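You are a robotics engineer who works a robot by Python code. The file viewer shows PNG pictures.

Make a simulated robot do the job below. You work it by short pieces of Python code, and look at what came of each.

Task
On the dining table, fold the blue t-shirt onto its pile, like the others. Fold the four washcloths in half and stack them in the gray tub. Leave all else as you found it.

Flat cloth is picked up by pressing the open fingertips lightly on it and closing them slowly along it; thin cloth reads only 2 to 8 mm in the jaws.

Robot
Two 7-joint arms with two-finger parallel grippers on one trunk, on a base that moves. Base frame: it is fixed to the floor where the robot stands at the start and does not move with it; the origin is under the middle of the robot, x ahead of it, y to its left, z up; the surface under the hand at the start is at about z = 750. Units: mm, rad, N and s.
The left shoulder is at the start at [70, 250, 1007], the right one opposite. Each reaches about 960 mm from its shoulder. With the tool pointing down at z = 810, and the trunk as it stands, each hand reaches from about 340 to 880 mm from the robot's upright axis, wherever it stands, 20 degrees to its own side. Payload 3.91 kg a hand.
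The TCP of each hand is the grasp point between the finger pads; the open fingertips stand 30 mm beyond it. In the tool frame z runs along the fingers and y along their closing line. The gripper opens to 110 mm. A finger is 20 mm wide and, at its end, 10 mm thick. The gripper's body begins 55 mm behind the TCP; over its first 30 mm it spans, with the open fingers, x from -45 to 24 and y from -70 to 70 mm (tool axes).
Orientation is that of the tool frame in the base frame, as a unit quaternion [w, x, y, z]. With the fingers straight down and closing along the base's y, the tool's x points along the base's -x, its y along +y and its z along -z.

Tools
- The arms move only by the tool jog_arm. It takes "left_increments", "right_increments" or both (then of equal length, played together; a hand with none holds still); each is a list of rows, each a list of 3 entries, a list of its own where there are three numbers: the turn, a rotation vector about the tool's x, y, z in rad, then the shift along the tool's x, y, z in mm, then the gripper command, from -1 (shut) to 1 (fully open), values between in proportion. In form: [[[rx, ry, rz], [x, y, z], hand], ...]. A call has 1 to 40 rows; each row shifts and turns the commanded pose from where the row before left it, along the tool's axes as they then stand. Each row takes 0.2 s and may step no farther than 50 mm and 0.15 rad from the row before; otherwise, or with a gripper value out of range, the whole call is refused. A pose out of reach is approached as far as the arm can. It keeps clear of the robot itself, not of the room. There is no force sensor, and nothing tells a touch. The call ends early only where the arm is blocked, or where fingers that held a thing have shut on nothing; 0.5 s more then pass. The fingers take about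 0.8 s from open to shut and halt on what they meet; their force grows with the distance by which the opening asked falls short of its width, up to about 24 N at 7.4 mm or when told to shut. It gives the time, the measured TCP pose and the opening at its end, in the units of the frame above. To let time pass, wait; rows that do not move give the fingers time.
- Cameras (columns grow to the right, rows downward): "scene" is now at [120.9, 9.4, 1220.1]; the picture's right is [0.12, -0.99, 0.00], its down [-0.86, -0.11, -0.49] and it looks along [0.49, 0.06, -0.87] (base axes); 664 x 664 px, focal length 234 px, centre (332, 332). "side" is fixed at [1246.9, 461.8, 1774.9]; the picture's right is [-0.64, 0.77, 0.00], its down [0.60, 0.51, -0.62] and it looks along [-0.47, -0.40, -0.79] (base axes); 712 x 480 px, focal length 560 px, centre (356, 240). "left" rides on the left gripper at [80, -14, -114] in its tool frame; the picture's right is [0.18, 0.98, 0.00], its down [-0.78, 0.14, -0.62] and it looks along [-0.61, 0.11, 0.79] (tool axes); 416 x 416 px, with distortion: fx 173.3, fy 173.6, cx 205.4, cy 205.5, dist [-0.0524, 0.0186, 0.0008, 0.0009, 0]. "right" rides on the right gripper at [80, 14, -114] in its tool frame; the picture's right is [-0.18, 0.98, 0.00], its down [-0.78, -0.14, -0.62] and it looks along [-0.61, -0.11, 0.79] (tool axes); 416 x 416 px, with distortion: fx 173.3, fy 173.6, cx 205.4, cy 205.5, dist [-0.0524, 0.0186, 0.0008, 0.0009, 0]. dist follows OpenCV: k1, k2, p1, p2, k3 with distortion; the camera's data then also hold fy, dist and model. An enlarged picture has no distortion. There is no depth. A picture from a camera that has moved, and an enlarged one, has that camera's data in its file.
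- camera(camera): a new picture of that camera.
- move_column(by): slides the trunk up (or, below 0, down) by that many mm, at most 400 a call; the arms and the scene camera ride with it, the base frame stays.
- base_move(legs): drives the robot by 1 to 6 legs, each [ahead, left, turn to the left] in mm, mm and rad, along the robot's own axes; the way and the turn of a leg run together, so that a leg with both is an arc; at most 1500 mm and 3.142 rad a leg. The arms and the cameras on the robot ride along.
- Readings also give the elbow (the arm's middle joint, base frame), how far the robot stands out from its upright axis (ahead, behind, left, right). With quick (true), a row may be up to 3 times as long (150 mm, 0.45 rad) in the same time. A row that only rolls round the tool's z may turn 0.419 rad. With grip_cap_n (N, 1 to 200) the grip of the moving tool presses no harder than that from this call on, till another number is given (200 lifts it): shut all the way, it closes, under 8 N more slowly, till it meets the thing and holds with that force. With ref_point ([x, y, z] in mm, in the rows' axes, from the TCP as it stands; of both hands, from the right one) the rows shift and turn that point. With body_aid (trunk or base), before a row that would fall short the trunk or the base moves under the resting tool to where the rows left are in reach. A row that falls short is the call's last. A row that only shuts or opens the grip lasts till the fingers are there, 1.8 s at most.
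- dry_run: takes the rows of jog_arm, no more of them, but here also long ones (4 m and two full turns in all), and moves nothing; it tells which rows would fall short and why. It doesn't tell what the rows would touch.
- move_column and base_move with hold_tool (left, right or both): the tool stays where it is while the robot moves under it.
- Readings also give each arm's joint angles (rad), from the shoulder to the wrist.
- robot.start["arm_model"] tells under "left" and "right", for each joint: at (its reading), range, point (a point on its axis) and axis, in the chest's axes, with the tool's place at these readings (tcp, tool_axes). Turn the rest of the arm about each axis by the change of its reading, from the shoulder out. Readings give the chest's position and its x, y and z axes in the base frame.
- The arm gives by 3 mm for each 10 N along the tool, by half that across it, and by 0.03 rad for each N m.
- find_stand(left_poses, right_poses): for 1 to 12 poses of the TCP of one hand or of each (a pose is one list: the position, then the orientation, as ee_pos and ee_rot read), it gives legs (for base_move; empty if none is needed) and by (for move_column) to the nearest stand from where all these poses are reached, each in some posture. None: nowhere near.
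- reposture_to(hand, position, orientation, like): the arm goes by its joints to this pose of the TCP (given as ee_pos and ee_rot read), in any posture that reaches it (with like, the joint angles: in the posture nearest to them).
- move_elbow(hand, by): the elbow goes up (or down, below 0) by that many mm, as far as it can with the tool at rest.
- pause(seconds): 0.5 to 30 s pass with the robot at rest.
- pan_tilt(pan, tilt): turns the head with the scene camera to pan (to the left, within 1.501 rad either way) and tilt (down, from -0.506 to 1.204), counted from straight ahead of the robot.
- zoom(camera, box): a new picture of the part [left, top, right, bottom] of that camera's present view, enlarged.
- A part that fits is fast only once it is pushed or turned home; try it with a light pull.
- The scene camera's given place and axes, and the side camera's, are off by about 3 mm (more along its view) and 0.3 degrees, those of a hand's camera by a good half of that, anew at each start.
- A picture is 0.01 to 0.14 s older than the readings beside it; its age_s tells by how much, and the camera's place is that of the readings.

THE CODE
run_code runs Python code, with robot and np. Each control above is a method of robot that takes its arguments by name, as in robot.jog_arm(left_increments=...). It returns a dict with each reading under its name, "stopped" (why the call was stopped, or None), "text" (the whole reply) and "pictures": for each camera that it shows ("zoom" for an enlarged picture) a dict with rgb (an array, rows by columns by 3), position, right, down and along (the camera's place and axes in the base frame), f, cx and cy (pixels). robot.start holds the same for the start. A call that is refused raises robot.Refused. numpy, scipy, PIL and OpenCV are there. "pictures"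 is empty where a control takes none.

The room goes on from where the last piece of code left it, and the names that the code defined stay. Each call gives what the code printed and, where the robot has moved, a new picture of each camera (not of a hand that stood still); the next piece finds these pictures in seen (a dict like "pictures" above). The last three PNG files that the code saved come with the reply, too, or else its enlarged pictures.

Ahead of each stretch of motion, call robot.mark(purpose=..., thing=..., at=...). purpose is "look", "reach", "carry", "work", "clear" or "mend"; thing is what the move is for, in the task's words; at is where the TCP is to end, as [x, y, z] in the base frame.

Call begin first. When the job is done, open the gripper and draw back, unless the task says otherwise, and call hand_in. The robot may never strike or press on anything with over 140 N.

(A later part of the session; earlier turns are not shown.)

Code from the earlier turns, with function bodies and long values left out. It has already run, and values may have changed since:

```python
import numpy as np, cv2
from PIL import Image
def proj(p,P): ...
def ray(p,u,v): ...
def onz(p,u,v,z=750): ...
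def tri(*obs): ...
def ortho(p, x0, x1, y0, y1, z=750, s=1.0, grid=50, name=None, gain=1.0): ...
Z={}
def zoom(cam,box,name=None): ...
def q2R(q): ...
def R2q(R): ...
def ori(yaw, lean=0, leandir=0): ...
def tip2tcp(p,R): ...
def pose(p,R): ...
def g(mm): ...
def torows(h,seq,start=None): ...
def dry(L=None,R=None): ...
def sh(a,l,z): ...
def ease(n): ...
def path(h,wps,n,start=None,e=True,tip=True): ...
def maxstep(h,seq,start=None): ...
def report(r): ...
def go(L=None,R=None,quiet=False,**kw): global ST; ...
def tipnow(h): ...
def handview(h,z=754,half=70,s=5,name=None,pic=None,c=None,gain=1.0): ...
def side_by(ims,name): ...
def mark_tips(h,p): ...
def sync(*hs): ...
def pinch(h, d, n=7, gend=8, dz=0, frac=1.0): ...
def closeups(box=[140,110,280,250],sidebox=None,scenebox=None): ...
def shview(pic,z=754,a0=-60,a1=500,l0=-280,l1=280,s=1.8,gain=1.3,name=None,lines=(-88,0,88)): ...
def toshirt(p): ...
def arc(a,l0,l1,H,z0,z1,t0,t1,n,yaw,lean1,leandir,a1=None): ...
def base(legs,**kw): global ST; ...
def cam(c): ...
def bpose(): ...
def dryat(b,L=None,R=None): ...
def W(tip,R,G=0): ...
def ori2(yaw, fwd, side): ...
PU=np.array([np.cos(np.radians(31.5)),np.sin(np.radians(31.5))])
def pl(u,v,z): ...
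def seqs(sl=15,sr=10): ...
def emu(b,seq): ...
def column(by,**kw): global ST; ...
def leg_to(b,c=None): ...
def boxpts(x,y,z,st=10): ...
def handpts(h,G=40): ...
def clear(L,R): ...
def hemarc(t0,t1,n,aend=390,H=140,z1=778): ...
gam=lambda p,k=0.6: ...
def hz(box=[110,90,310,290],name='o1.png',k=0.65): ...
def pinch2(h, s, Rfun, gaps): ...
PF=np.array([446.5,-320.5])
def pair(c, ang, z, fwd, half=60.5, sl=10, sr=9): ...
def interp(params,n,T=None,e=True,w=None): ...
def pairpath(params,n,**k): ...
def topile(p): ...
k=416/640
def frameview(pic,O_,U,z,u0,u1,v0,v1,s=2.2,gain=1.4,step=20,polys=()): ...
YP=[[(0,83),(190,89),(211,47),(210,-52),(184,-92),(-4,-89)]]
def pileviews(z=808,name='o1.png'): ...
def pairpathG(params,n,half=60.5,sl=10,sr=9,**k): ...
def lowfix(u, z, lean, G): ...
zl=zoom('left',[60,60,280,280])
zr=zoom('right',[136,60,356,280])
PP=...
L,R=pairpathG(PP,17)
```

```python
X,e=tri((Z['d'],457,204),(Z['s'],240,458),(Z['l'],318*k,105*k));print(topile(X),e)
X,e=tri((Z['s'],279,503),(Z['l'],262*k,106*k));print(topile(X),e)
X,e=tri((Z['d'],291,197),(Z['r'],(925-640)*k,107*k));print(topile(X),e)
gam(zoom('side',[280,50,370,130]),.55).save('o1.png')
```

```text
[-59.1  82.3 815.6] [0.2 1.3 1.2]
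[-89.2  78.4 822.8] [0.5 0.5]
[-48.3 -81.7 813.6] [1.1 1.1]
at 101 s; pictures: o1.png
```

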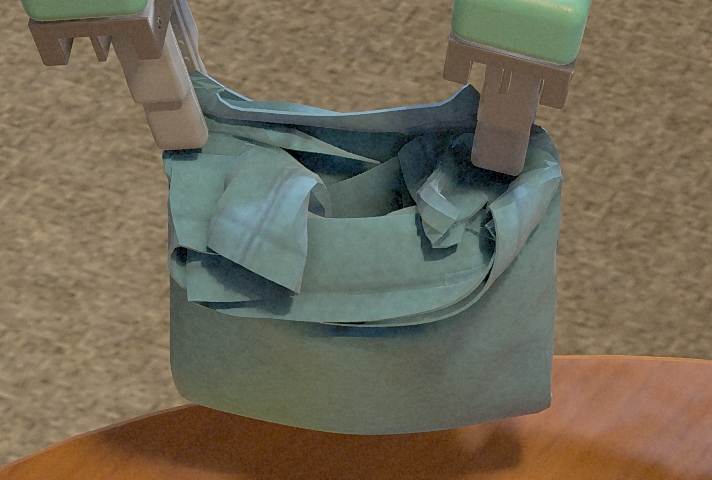

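```python
PP=[[*pl(-30,2,962),31.6,10,0,64],[*pl(-8,1,942),31.2,12,0,64],[*pl(25,0,932),31,14,0,64],[*pl(70,-1,915),31,16,0,64],[*pl(112,-1,880),31,16,0,64],[*pl(135,-1,850),31,14,0,64],[*pl(138,-1,828),31,12,0,64]]
L,R=pairpathG(PP,20);dry(L,R);print(min(clear(L,R)),maxstep('left',L))
r=go(L,R)
def pilelook():
    Z['d']=zoom('side',[240,90,400,230]);Z['s']=zoom('scene',[410,260,550,400])
    Z['l']=zoom('left',[60,60,280,280]);Z['r']=zoom('right',[136,60,356,280])
    side_by([frameview(p,PF,PU,808,-40,280,-120,120,s=1.7,polys=YP) for p in (Z['s'],Z['l'],Z['r'])],'o1.png')
    side_by([gam(Z['d'],.7),gam(Z['s'],.7)],'o2.png')
    side_by([gam(Z['l']).resize((700,700),Image.BICUBIC),gam(Z['r']).resize((700,700),Image.BICUBIC)],'o3.png')
pilelook()
```

```text
every row is in reach
29 (np.float64(14.420538114357313), np.float64(0.013269384188502653))
left tip [ 530.5 -195.2  827.5] err [-1.2 -0.7 -0.5] roterr [-0.2 -0.2 -0.4] gap 5.3 q [1.496, -0.192, -1.649, 1.22, 1.703, -1.278, 0.113] elb [395.1, 198.9, 1074.9]
right tip [ 597.9 -304.4  827.4] err [ 0.1 -0.3 -0.6] roterr [ 0.  -0.1  0.4] gap 7.1 q [1.696, 1.035, -1.902, 1.655, -1.325, 1.501, 1.794] elb [387.8, -556.9, 1127.0]
t 105.6 stopped None base [-18.0, -48.0, 0.21] chest [-14.5, -49.9, 1105.2]
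at 106 s; pictures: scene, right, left, side, o1.png, o2.png, o3.png
```

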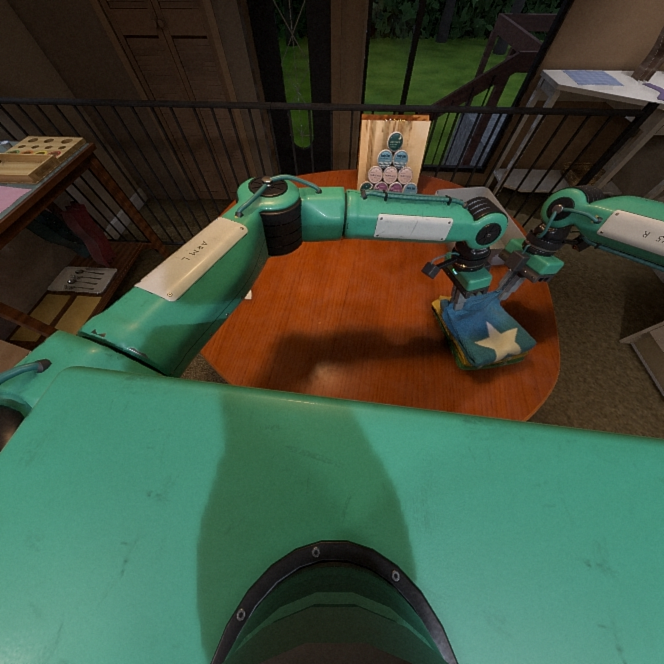

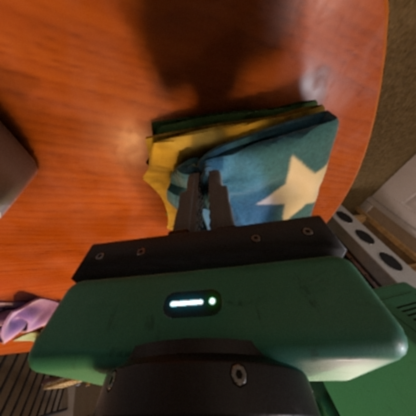

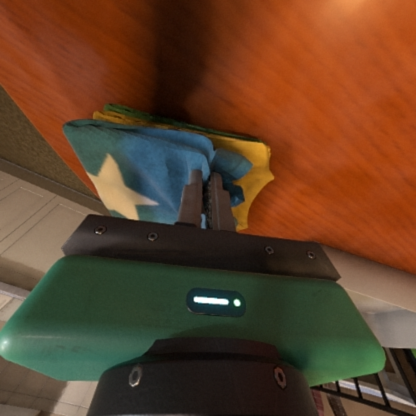

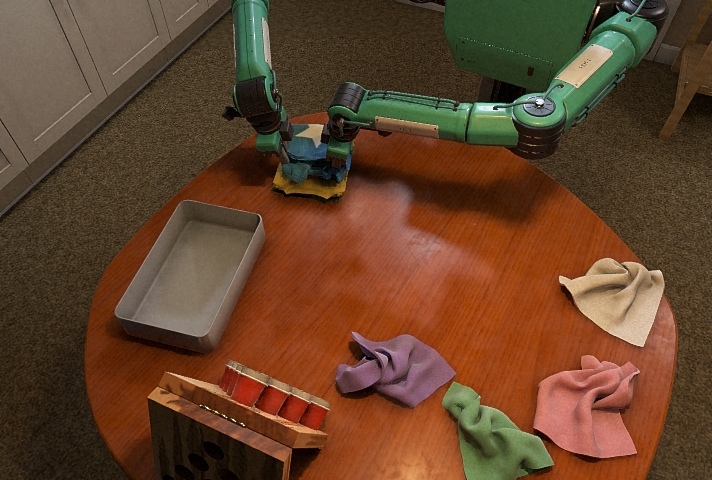

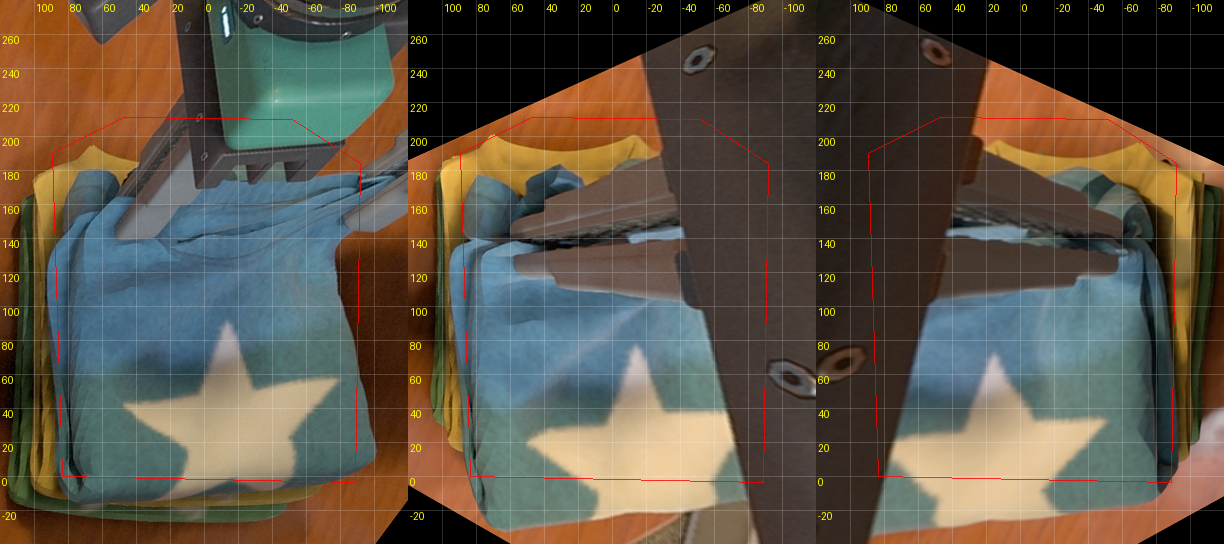

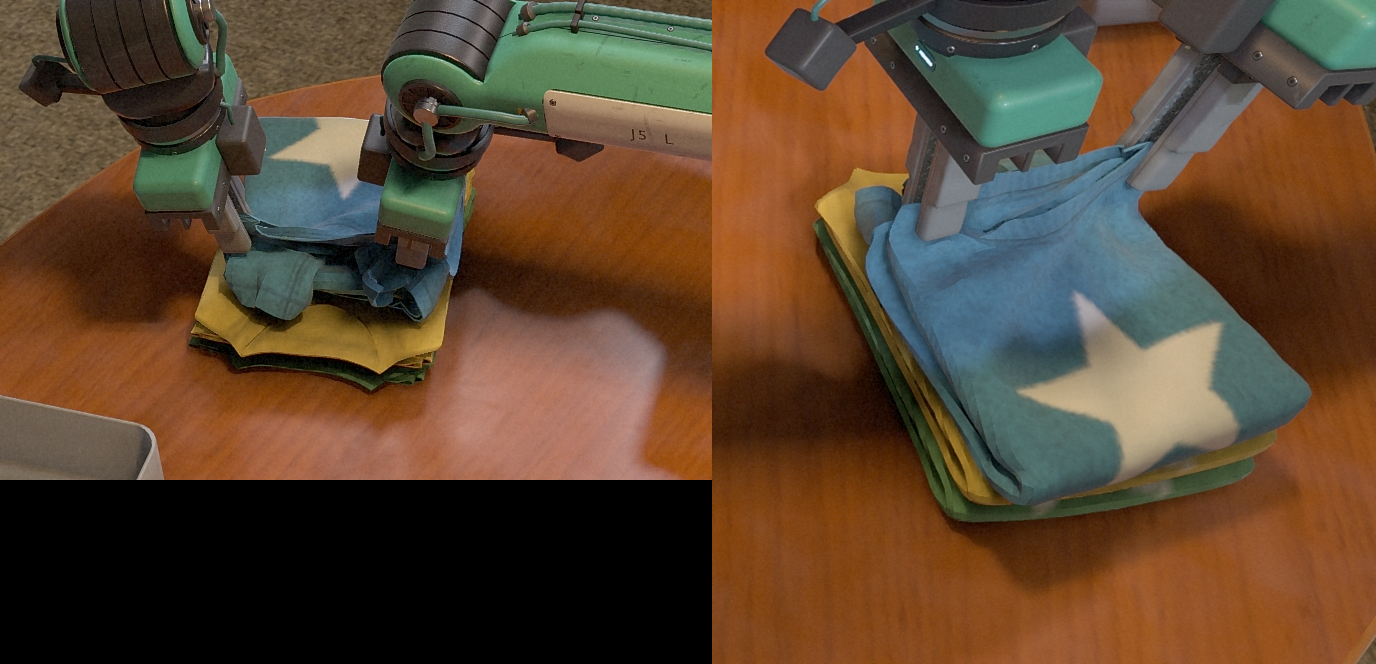

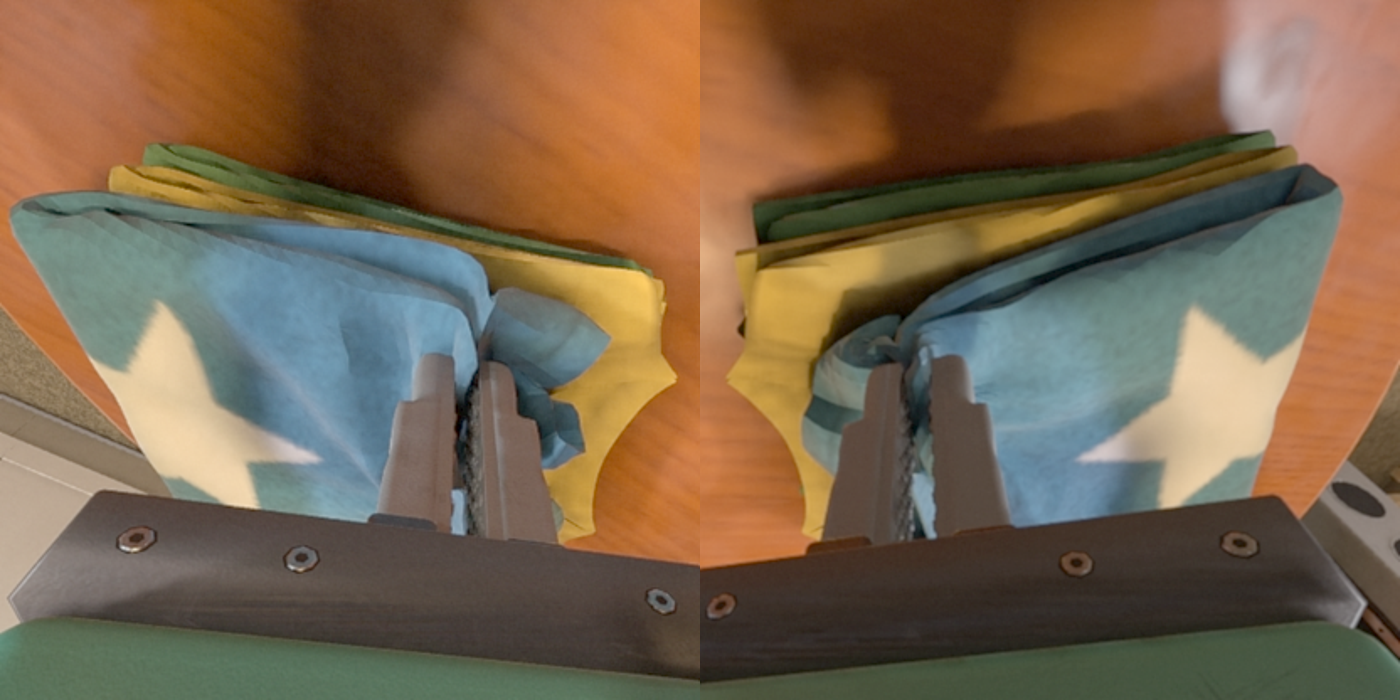

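```python
PP=[[*pl(138,-1,828),31,12,0,64],[*pl(136,-1,816),31,24,0,64],[*pl(143,-1,815),31,28,26,64]]
L,R=pairpathG(PP,6,T=[0,3,6],e=False);dry(L,R)
r=go(L,R)
hz(box=[130,100,290,260])
Z['d']=zoom('side',[265,130,365,210]);Z['s']=zoom('scene',[430,270,520,360]);side_by([gam(Z['d'],.6),gam(Z['s'],.7)],'o2.png')
```

```text
every row is in reach
left tip [ 535.  -192.2  814.4] err [-0.9 -0.4 -0.6] roterr [-0.   0.1 -0.1] gap 26.0 q [1.372, -0.204, -1.548, 1.016, 1.873, -1.382, -0.129] elb [387.9, 193.1, 1030.9]
right tip [ 602.3 -301.9  814. ] err [ 0.4 -0.5 -1. ] roterr [ 0.4 -0.   0.2] gap 26.0 q [1.66, 0.859, -1.967, 1.433, -1.223, 1.7, 1.724] elb [433.1, -502.8, 1122.9]
t 107.4 stopped None base [-18.0, -48.0, 0.21] chest [-14.4, -49.7, 1106.1]
at 107 s; pictures: scene, right, left, side, o1.png, o2.png
```

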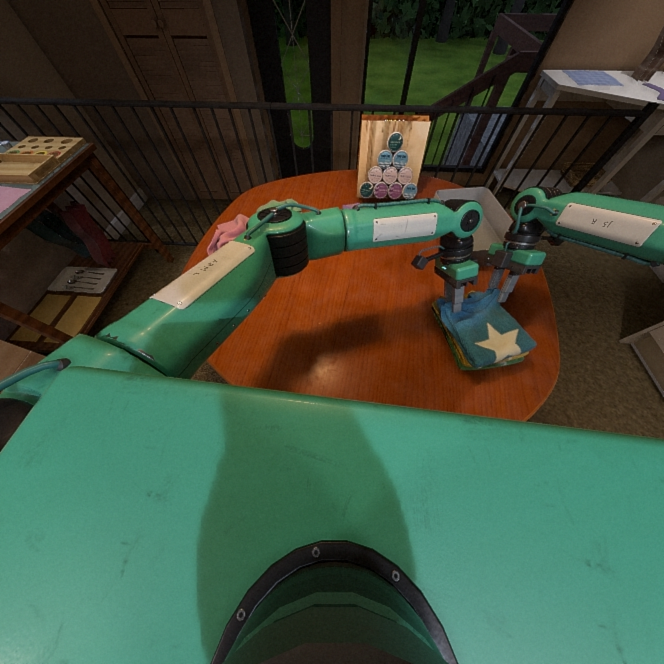

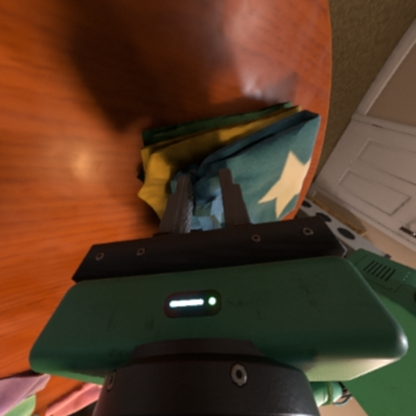

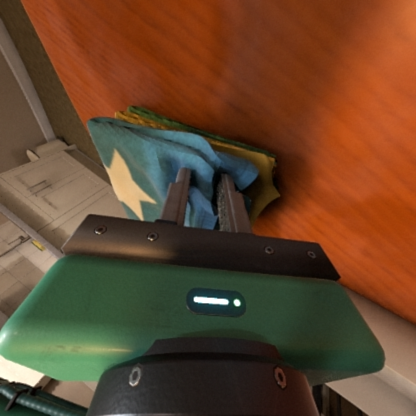

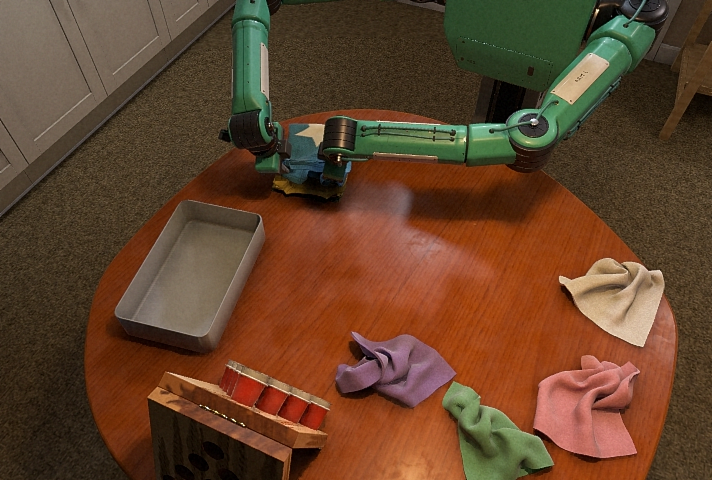

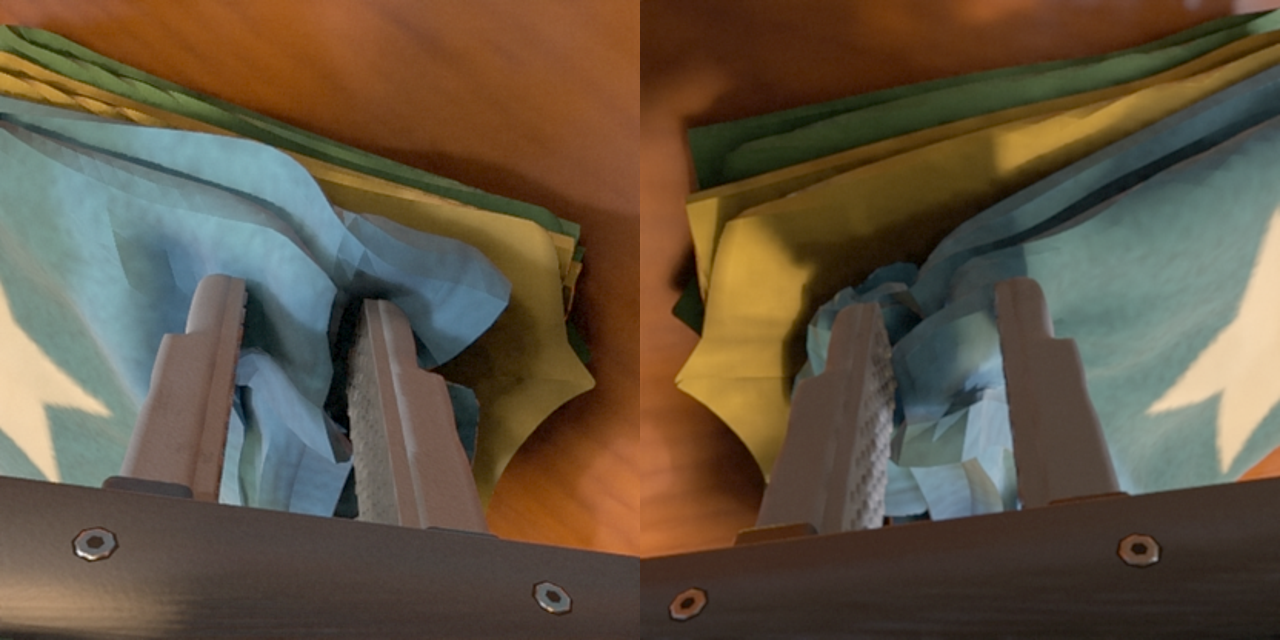

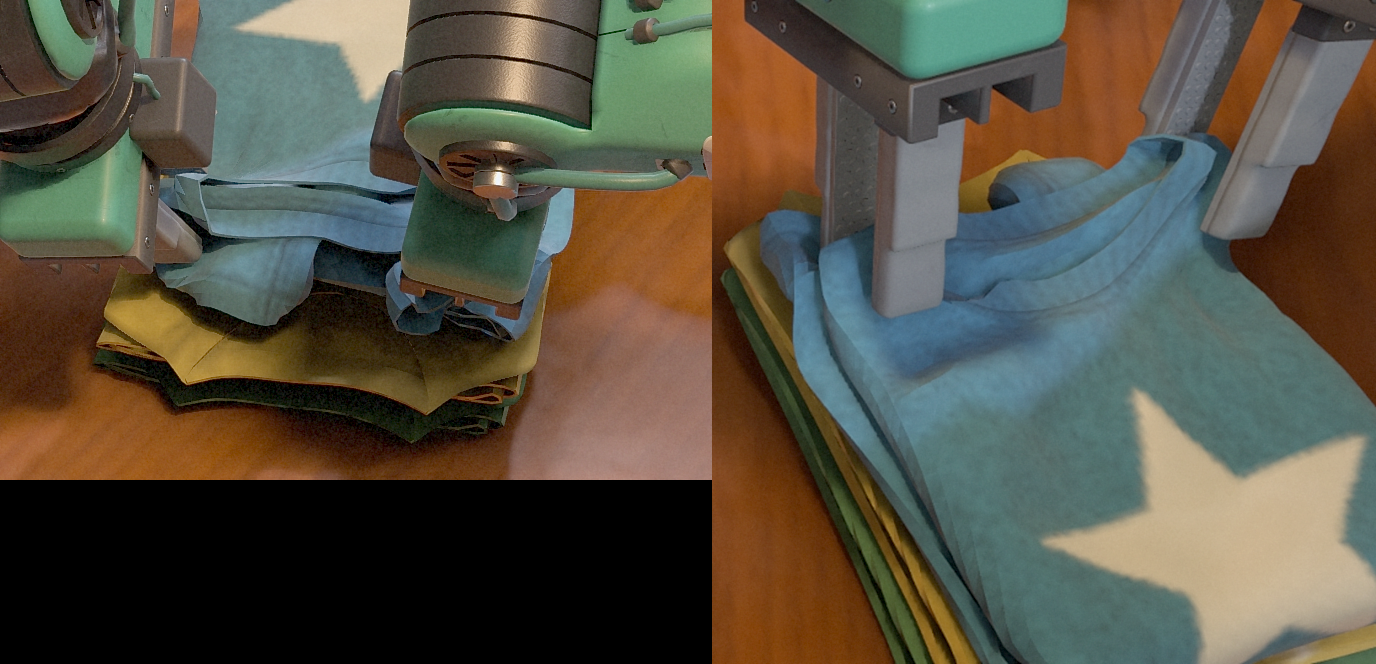

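```python
PP=[[*pl(143,-1,815),31,28,26,64],[*pl(160,-1,838),31,22,30,64],[*pl(190,-1,850),31.6,14,44,64]]
L,R=pairpathG(PP,7);dry(L,R)
r=go(L,R)
hz(box=[90,90,310,310])
Z['d']=zoom('side',[265,130,365,210]);Z['s']=zoom('scene',[425,270,515,360]);side_by([gam(Z['d'],.6),gam(Z['s'],.7)],'o2.png')
side_by([frameview(p,PF,PU,805,60,260,-120,120,s=2.6,polys=YP) for p in (Z['l'],Z['r'])],'o3.png')
```

```text
every row is in reach
left tip [ 574.9 -168.4  848.8] err [-0.5 -0.7 -1.3] roterr [-0.2 -0.  -0.3] gap 44.0 q [1.511, -0.182, -1.602, 1.084, 1.772, -1.344, -0.028] elb [394.9, 204.0, 1080.0]
right tip [ 643.6 -276.8  849.7] err [ 1.1 -0.2 -0.4] roterr [0.2 0.  0.4] gap 44.0 q [1.71, 0.89, -1.888, 1.463, -1.26, 1.581, 1.737] elb [425.1, -512.9, 1135.1]
t 109.4 stopped None base [-18.0, -48.0, 0.21] chest [-14.3, -49.7, 1103.2]
at 109 s; pictures: scene, right, left, side, o1.png, o2.png, o3.png
```

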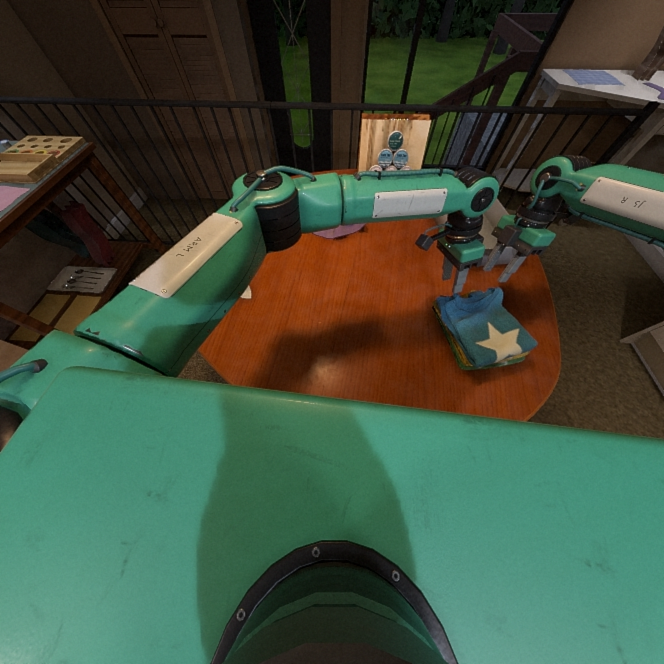

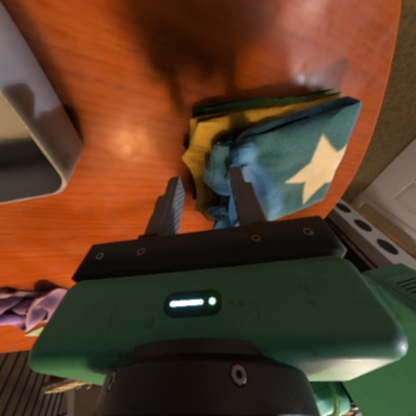

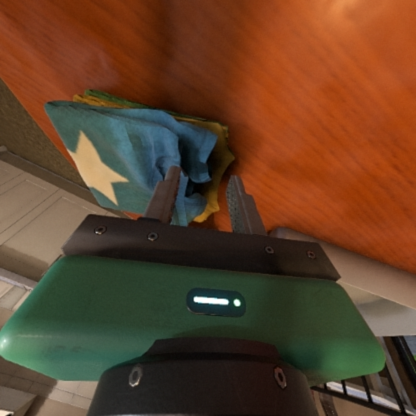

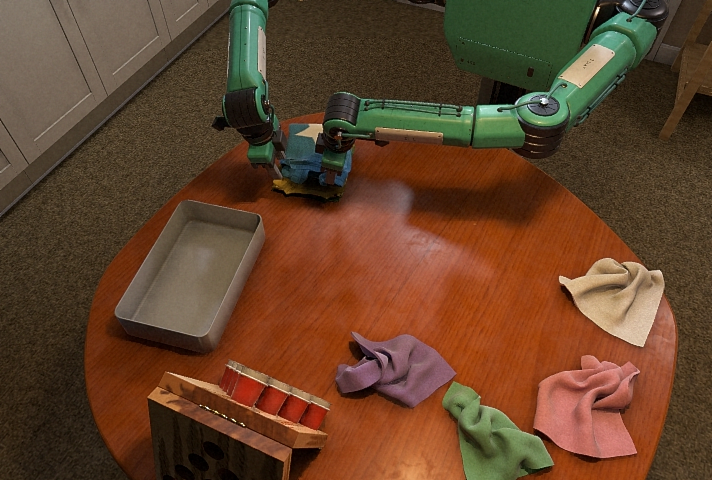

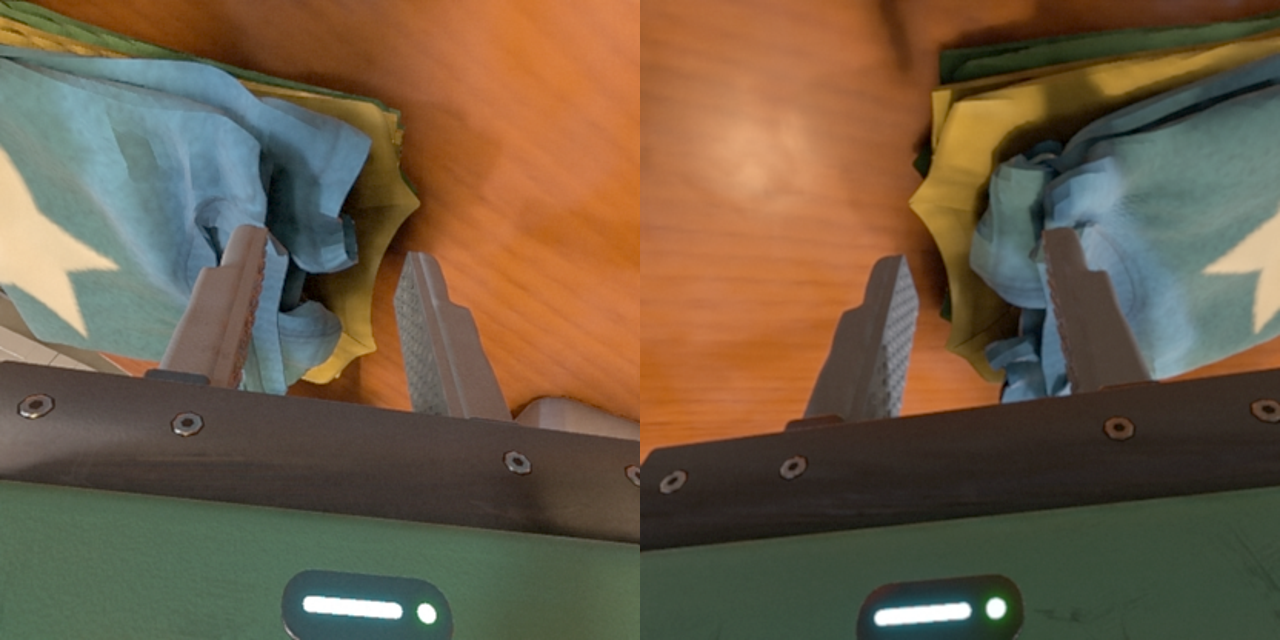

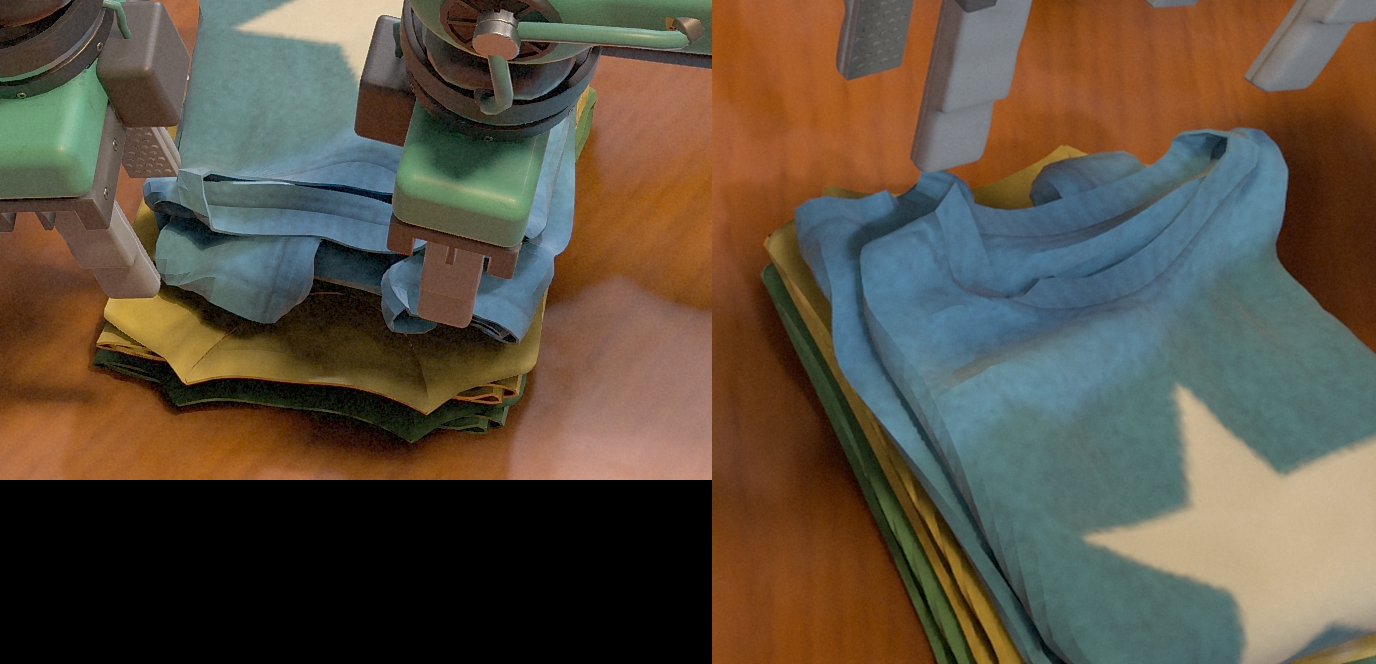

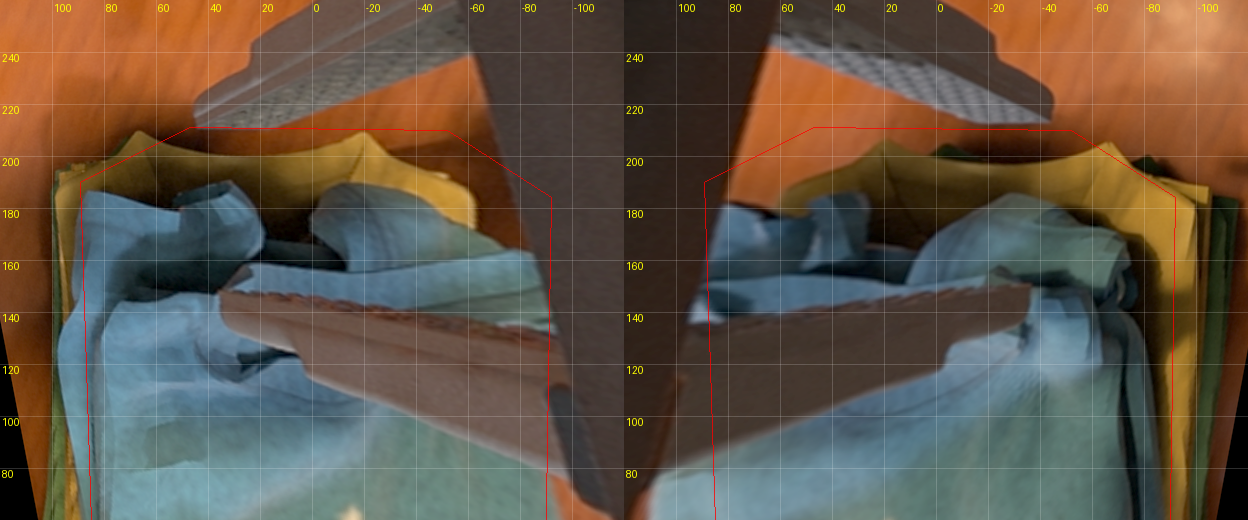

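```python
a=zoom('right',[185,115,275,205]);b=zoom('left',[155,100,245,190])
side_by([gam(b,.55).resize((700,700),Image.BICUBIC),gam(a,.55).resize((700,700),Image.BICUBIC)],'o1.png')
gam(zoom('side',[272,155,352,205]),.45).save('o2.png')
```

```text
at 109 s; pictures: o1.png, o2.png
```

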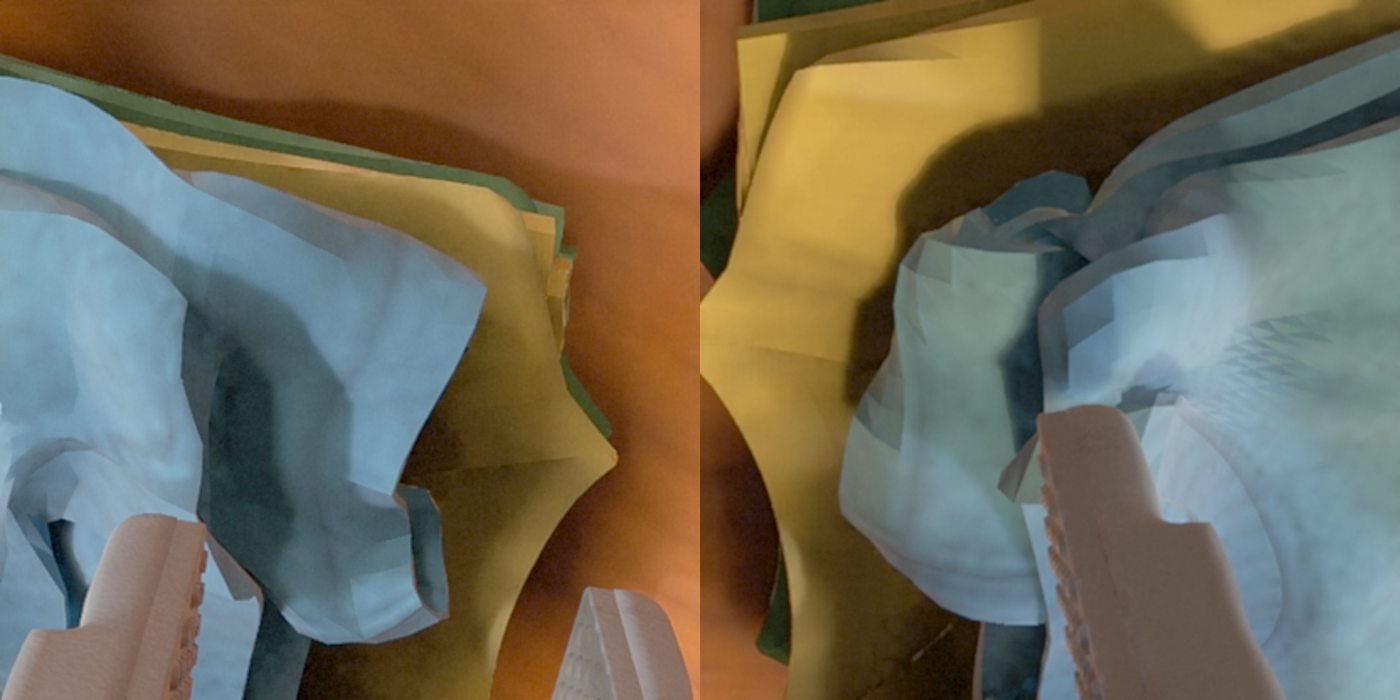

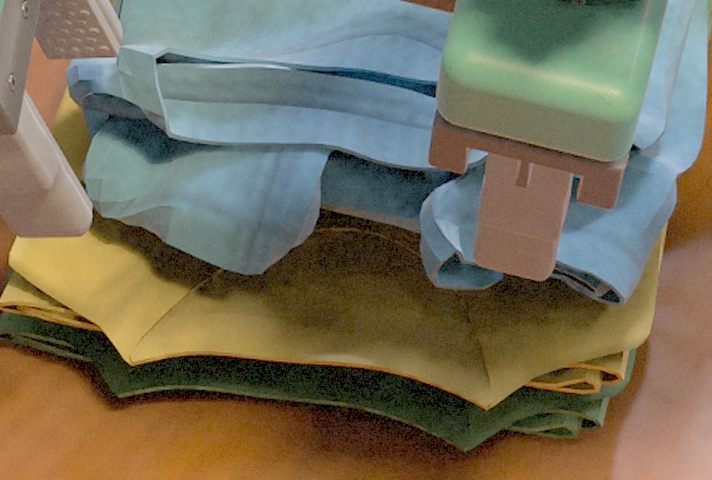

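```python
def HL(u,v,z,fwd,G,side=8,ang=31.6): return (pl(u,v,z),ori2(ang-90,fwd,side),G)
def HR(u,v,z,fwd,G,side=8,ang=31.6): return (pl(u,v,z),ori2(ang-270,-fwd,side),G)
L=path('left',[HL(180,71,815,14,30),HL(174,72,791,14,30)],6)
R=path('right',[HR(176,-59,820,14,28),HR(169,-59,795,14,28)],6)
for Gi in (22,14,7,0):
    L.append(W(*HL(174+(30-max(Gi,7))*0.15,72,790,14,Gi)));R.append(W(*HR(169+(28-max(Gi,7))*0.1,-59,794,14,Gi)))
dry(L,R);print(min(clear(L,R)))
robot.mark(purpose='mend',thing='blue t-shirt',at=[float(v) for v in pl(200,-62,830)])
r=go(L,R)
L=path('left',[HL(182,73,812,8,0),HL(192,74,832,0,0)],6);R=path('right',[HR(178,-61,815,8,0),HR(186,-64,834,0,0)],6)
r=go(L,R)
hz(box=[110,100,300,290])
Z['d']=zoom('side',[265,130,365,210]);Z['s']=zoom('scene',[420,265,540,385]);side_by([gam(Z['d'],.5),gam(Z['s'],.7)],'o2.png')
```

```text
every row is in reach
27
left tip [ 556.7 -168.5  793.3] err [-3.2 -2.   3.3] roterr [-0.3  0.4 -0.4] gap 8.1 q [1.426, -0.19, -1.648, 1.084, 1.721, -1.316, -0.017] elb [392.0, 200.1, 1049.1]
right tip [ 623.  -281.3  795.2] err [-0.3 -0.   1.3] roterr [ 0.4 -0.3  0.5] gap 1.9 q [1.639, 0.913, -1.927, 1.52, -1.321, 1.473, 1.765] elb [421.0, -520.1, 1117.0]
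t 116.4 stopped None base [-18.0, -48.0, 0.21] chest [-16.2, -49.6, 1106.1]
left tip [ 570.9 -157.6  831.5] err [-0.6 -0.6 -0.5] roterr [ 0.1  0.1 -0.3] gap 3.7 q [1.573, -0.187, -1.724, 1.223, 1.599, -1.288, 0.171] elb [396.1, 203.0, 1103.9]
right tip [ 639.  -278.1  833.3] err [ 0.6 -0.3 -0.7] roterr [0.1 0.1 0.2] gap 1.9 q [1.702, 1.028, -1.883, 1.653, -1.382, 1.328, 1.808] elb [390.1, -555.0, 1128.8]
t 118.1 stopped None base [-18.0, -48.0, 0.21] chest [-14.6, -50.1, 1106.0]
at 118 s; pictures: scene, right, left, side, o1.png, o2.png
```

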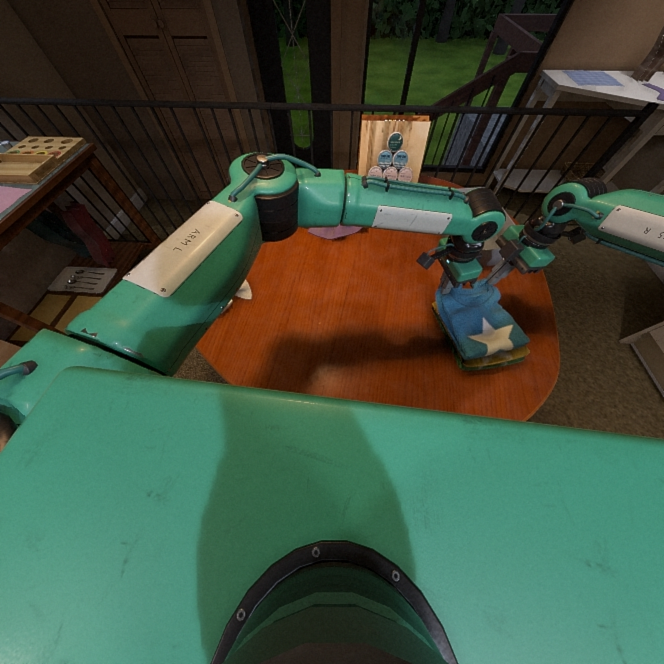

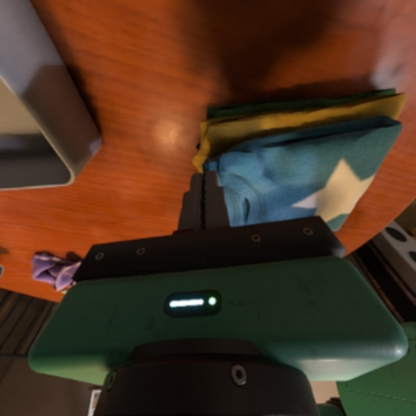

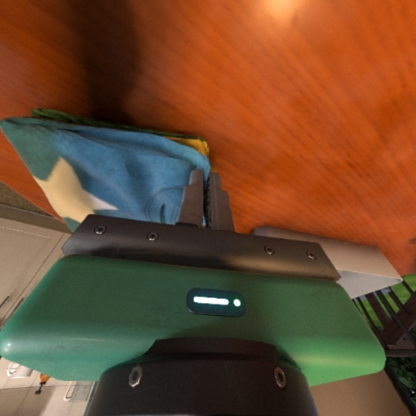

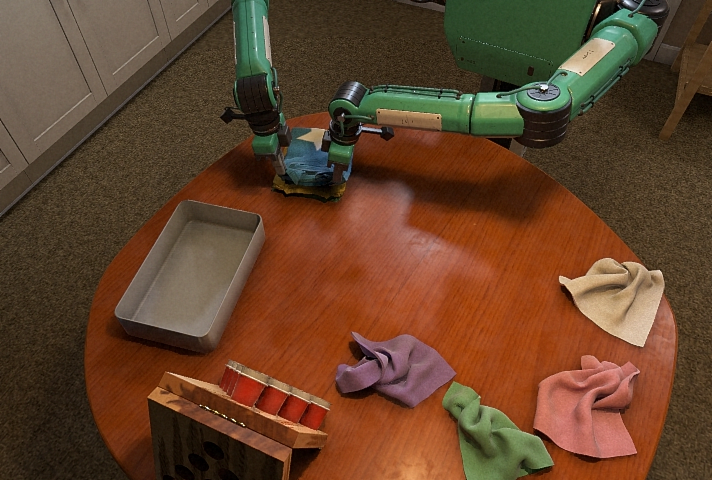

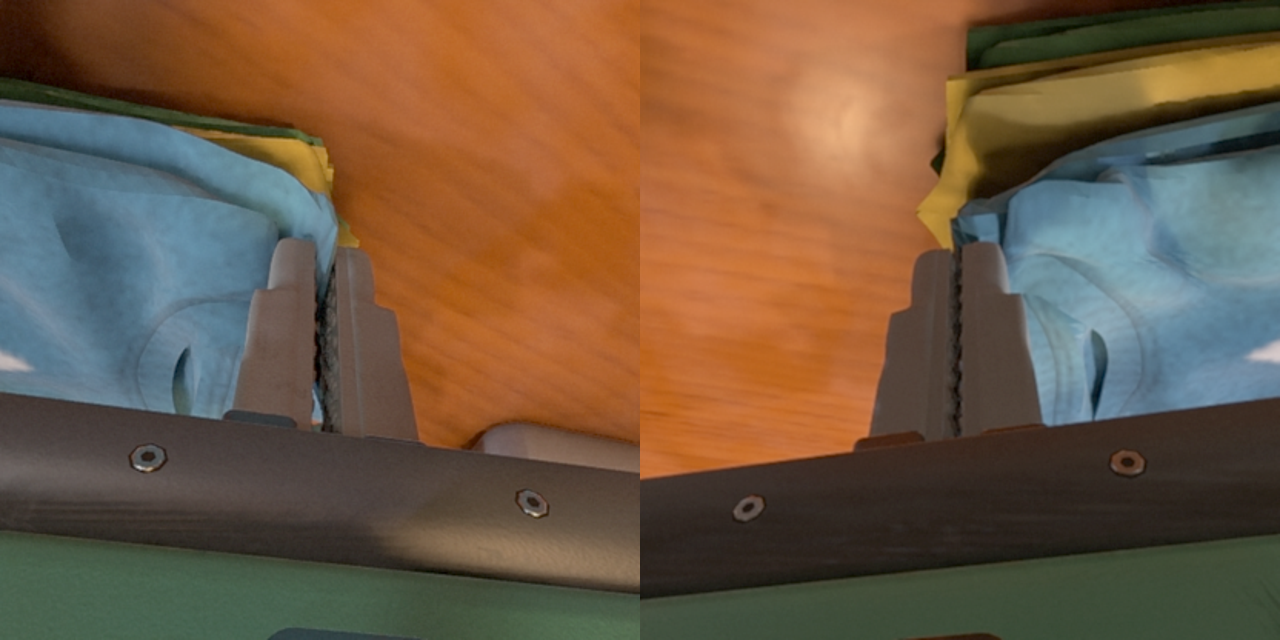

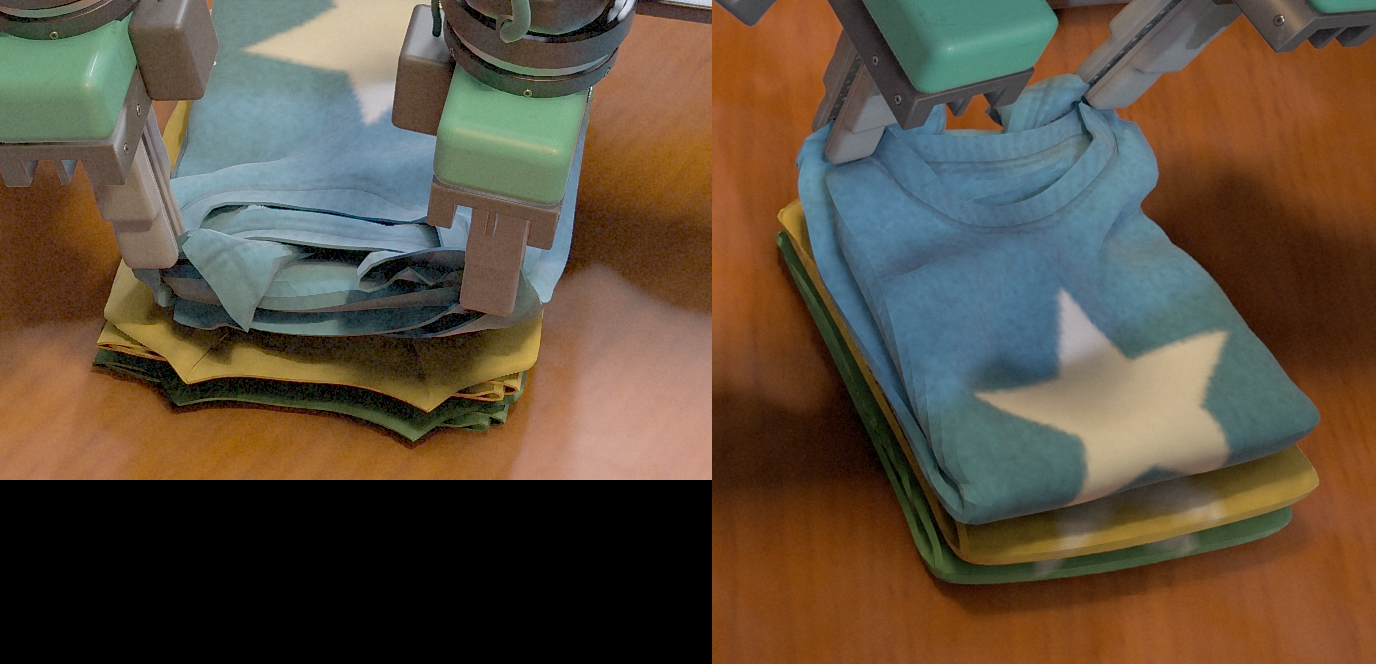

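```python
for px in [(300,337),(180,326),(430,336),(300,300),(248,330)]:
    print(px,[topile(onz(Z['d'],*px,z)) for z in (790,800,810,820)])
gam(zoom('side',[272,155,352,205]),.45).save('o2.png')
Z['s']=zoom('scene',[410,260,550,400])
frameview(Z['s'],PF,PU,808,-40,280,-120,120,s=2,polys=YP).save('o1.png')
```

```text
(300, 337) [array([184.5,  -9.3, 790. ]), array([193.7,  -6.7, 800. ]), array([202.9,  -4.1, 810. ]), array([212.1,  -1.5, 820. ])]
(180, 326) [array([185.7, -58.5, 790. ]), array([194.9, -55.4, 800. ]), array([204. , -52.2, 810. ]), array([213.2, -49.1, 820. ])]
(430, 336) [array([176.2,  42.3, 790. ]), array([185.5,  44.4, 800. ]), array([194.8,  46.5, 810. ]), array([204.1,  48.6, 820. ])]
(300, 300) [array([164.2, -13.5, 790. ]), array([173.7, -10.8, 800. ]), array([183.1,  -8.2, 810. ]), array([192.5,  -5.5, 820. ])]
(248, 330) [array([183.8, -30.9, 790. ]), array([193., -28., 800.]), array([202.2, -25.2, 810. ]), array([211.4, -22.3, 820. ])]
at 118 s; pictures: o2.png, o1.png
```

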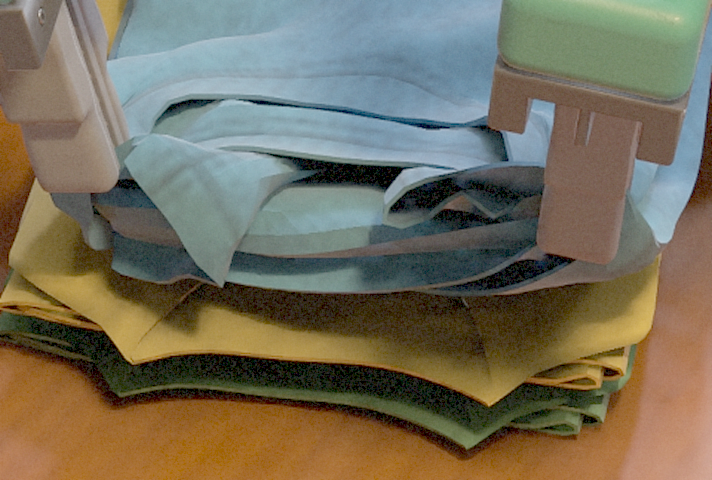

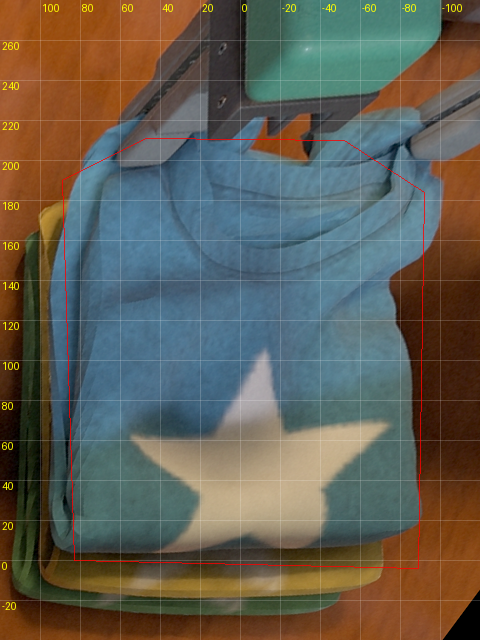

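```python
L=path('left',[HL(192,74,812,2,0),HL(193,74,799,6,0)],5);R=path('right',[HR(186,-67,816,2,0),HR(187,-68,803,6,0)],5)
L+=path('left',[HL(200,74,799,8,20)+(3,),HL(216,74,803,8,22)+(5,),HL(225,72,850,8,30)+(9,)],9,start=L[-1],e=False)
R+=path('right',[HR(194,-68,802,8,20)+(3,),HR(214,-68,803,8,22)+(5,),HR(225,-66,850,8,30)+(9,)],9,start=R[-1],e=False)
dry(L,R);r=go(L,R)
def pilelook():
    Z['d']=zoom('side',[255,115,375,215]);Z['s']=zoom('scene',[420,265,540,385])
    Z['l']=zoom('left',[20,50,250,280]);Z['r']=zoom('right',[166,50,396,280])
    side_by([frameview(p,PF,PU,812,-40,280,-120,120,s=1.7,polys=YP) for p in (Z['s'],Z['l'],Z['r'])],'o1.png')
    side_by([gam(Z['d'],.55),gam(Z['s'],.7)],'o2.png')
    side_by([gam(Z['l']).resize((700,700),Image.BICUBIC),gam(Z['r']).resize((700,700),Image.BICUBIC)],'o3.png')
pilelook()
```

```text
every row is in reach
left tip [ 599.6 -142.4  849.3] err [-1.1 -0.9 -0.7] roterr [ 0.   0.1 -0.1] gap 31.0 q [1.55, -0.18, -1.651, 1.059, 1.731, -1.353, -0.028] elb [396.0, 204.7, 1096.1]
right tip [ 673.  -259.5  849.9] err [ 0.1 -0.5 -0.1] roterr [ 0.3 -0.1  0.1] gap 29.8 q [1.71, 0.862, -1.887, 1.428, -1.286, 1.482, 1.74] elb [431.1, -504.2, 1138.0]
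t 121.7 stopped None base [-18.0, -48.0, 0.21] chest [-14.0, -49.4, 1105.5]
at 122 s; pictures: scene, right, left, side, o1.png, o2.png, o3.png
```

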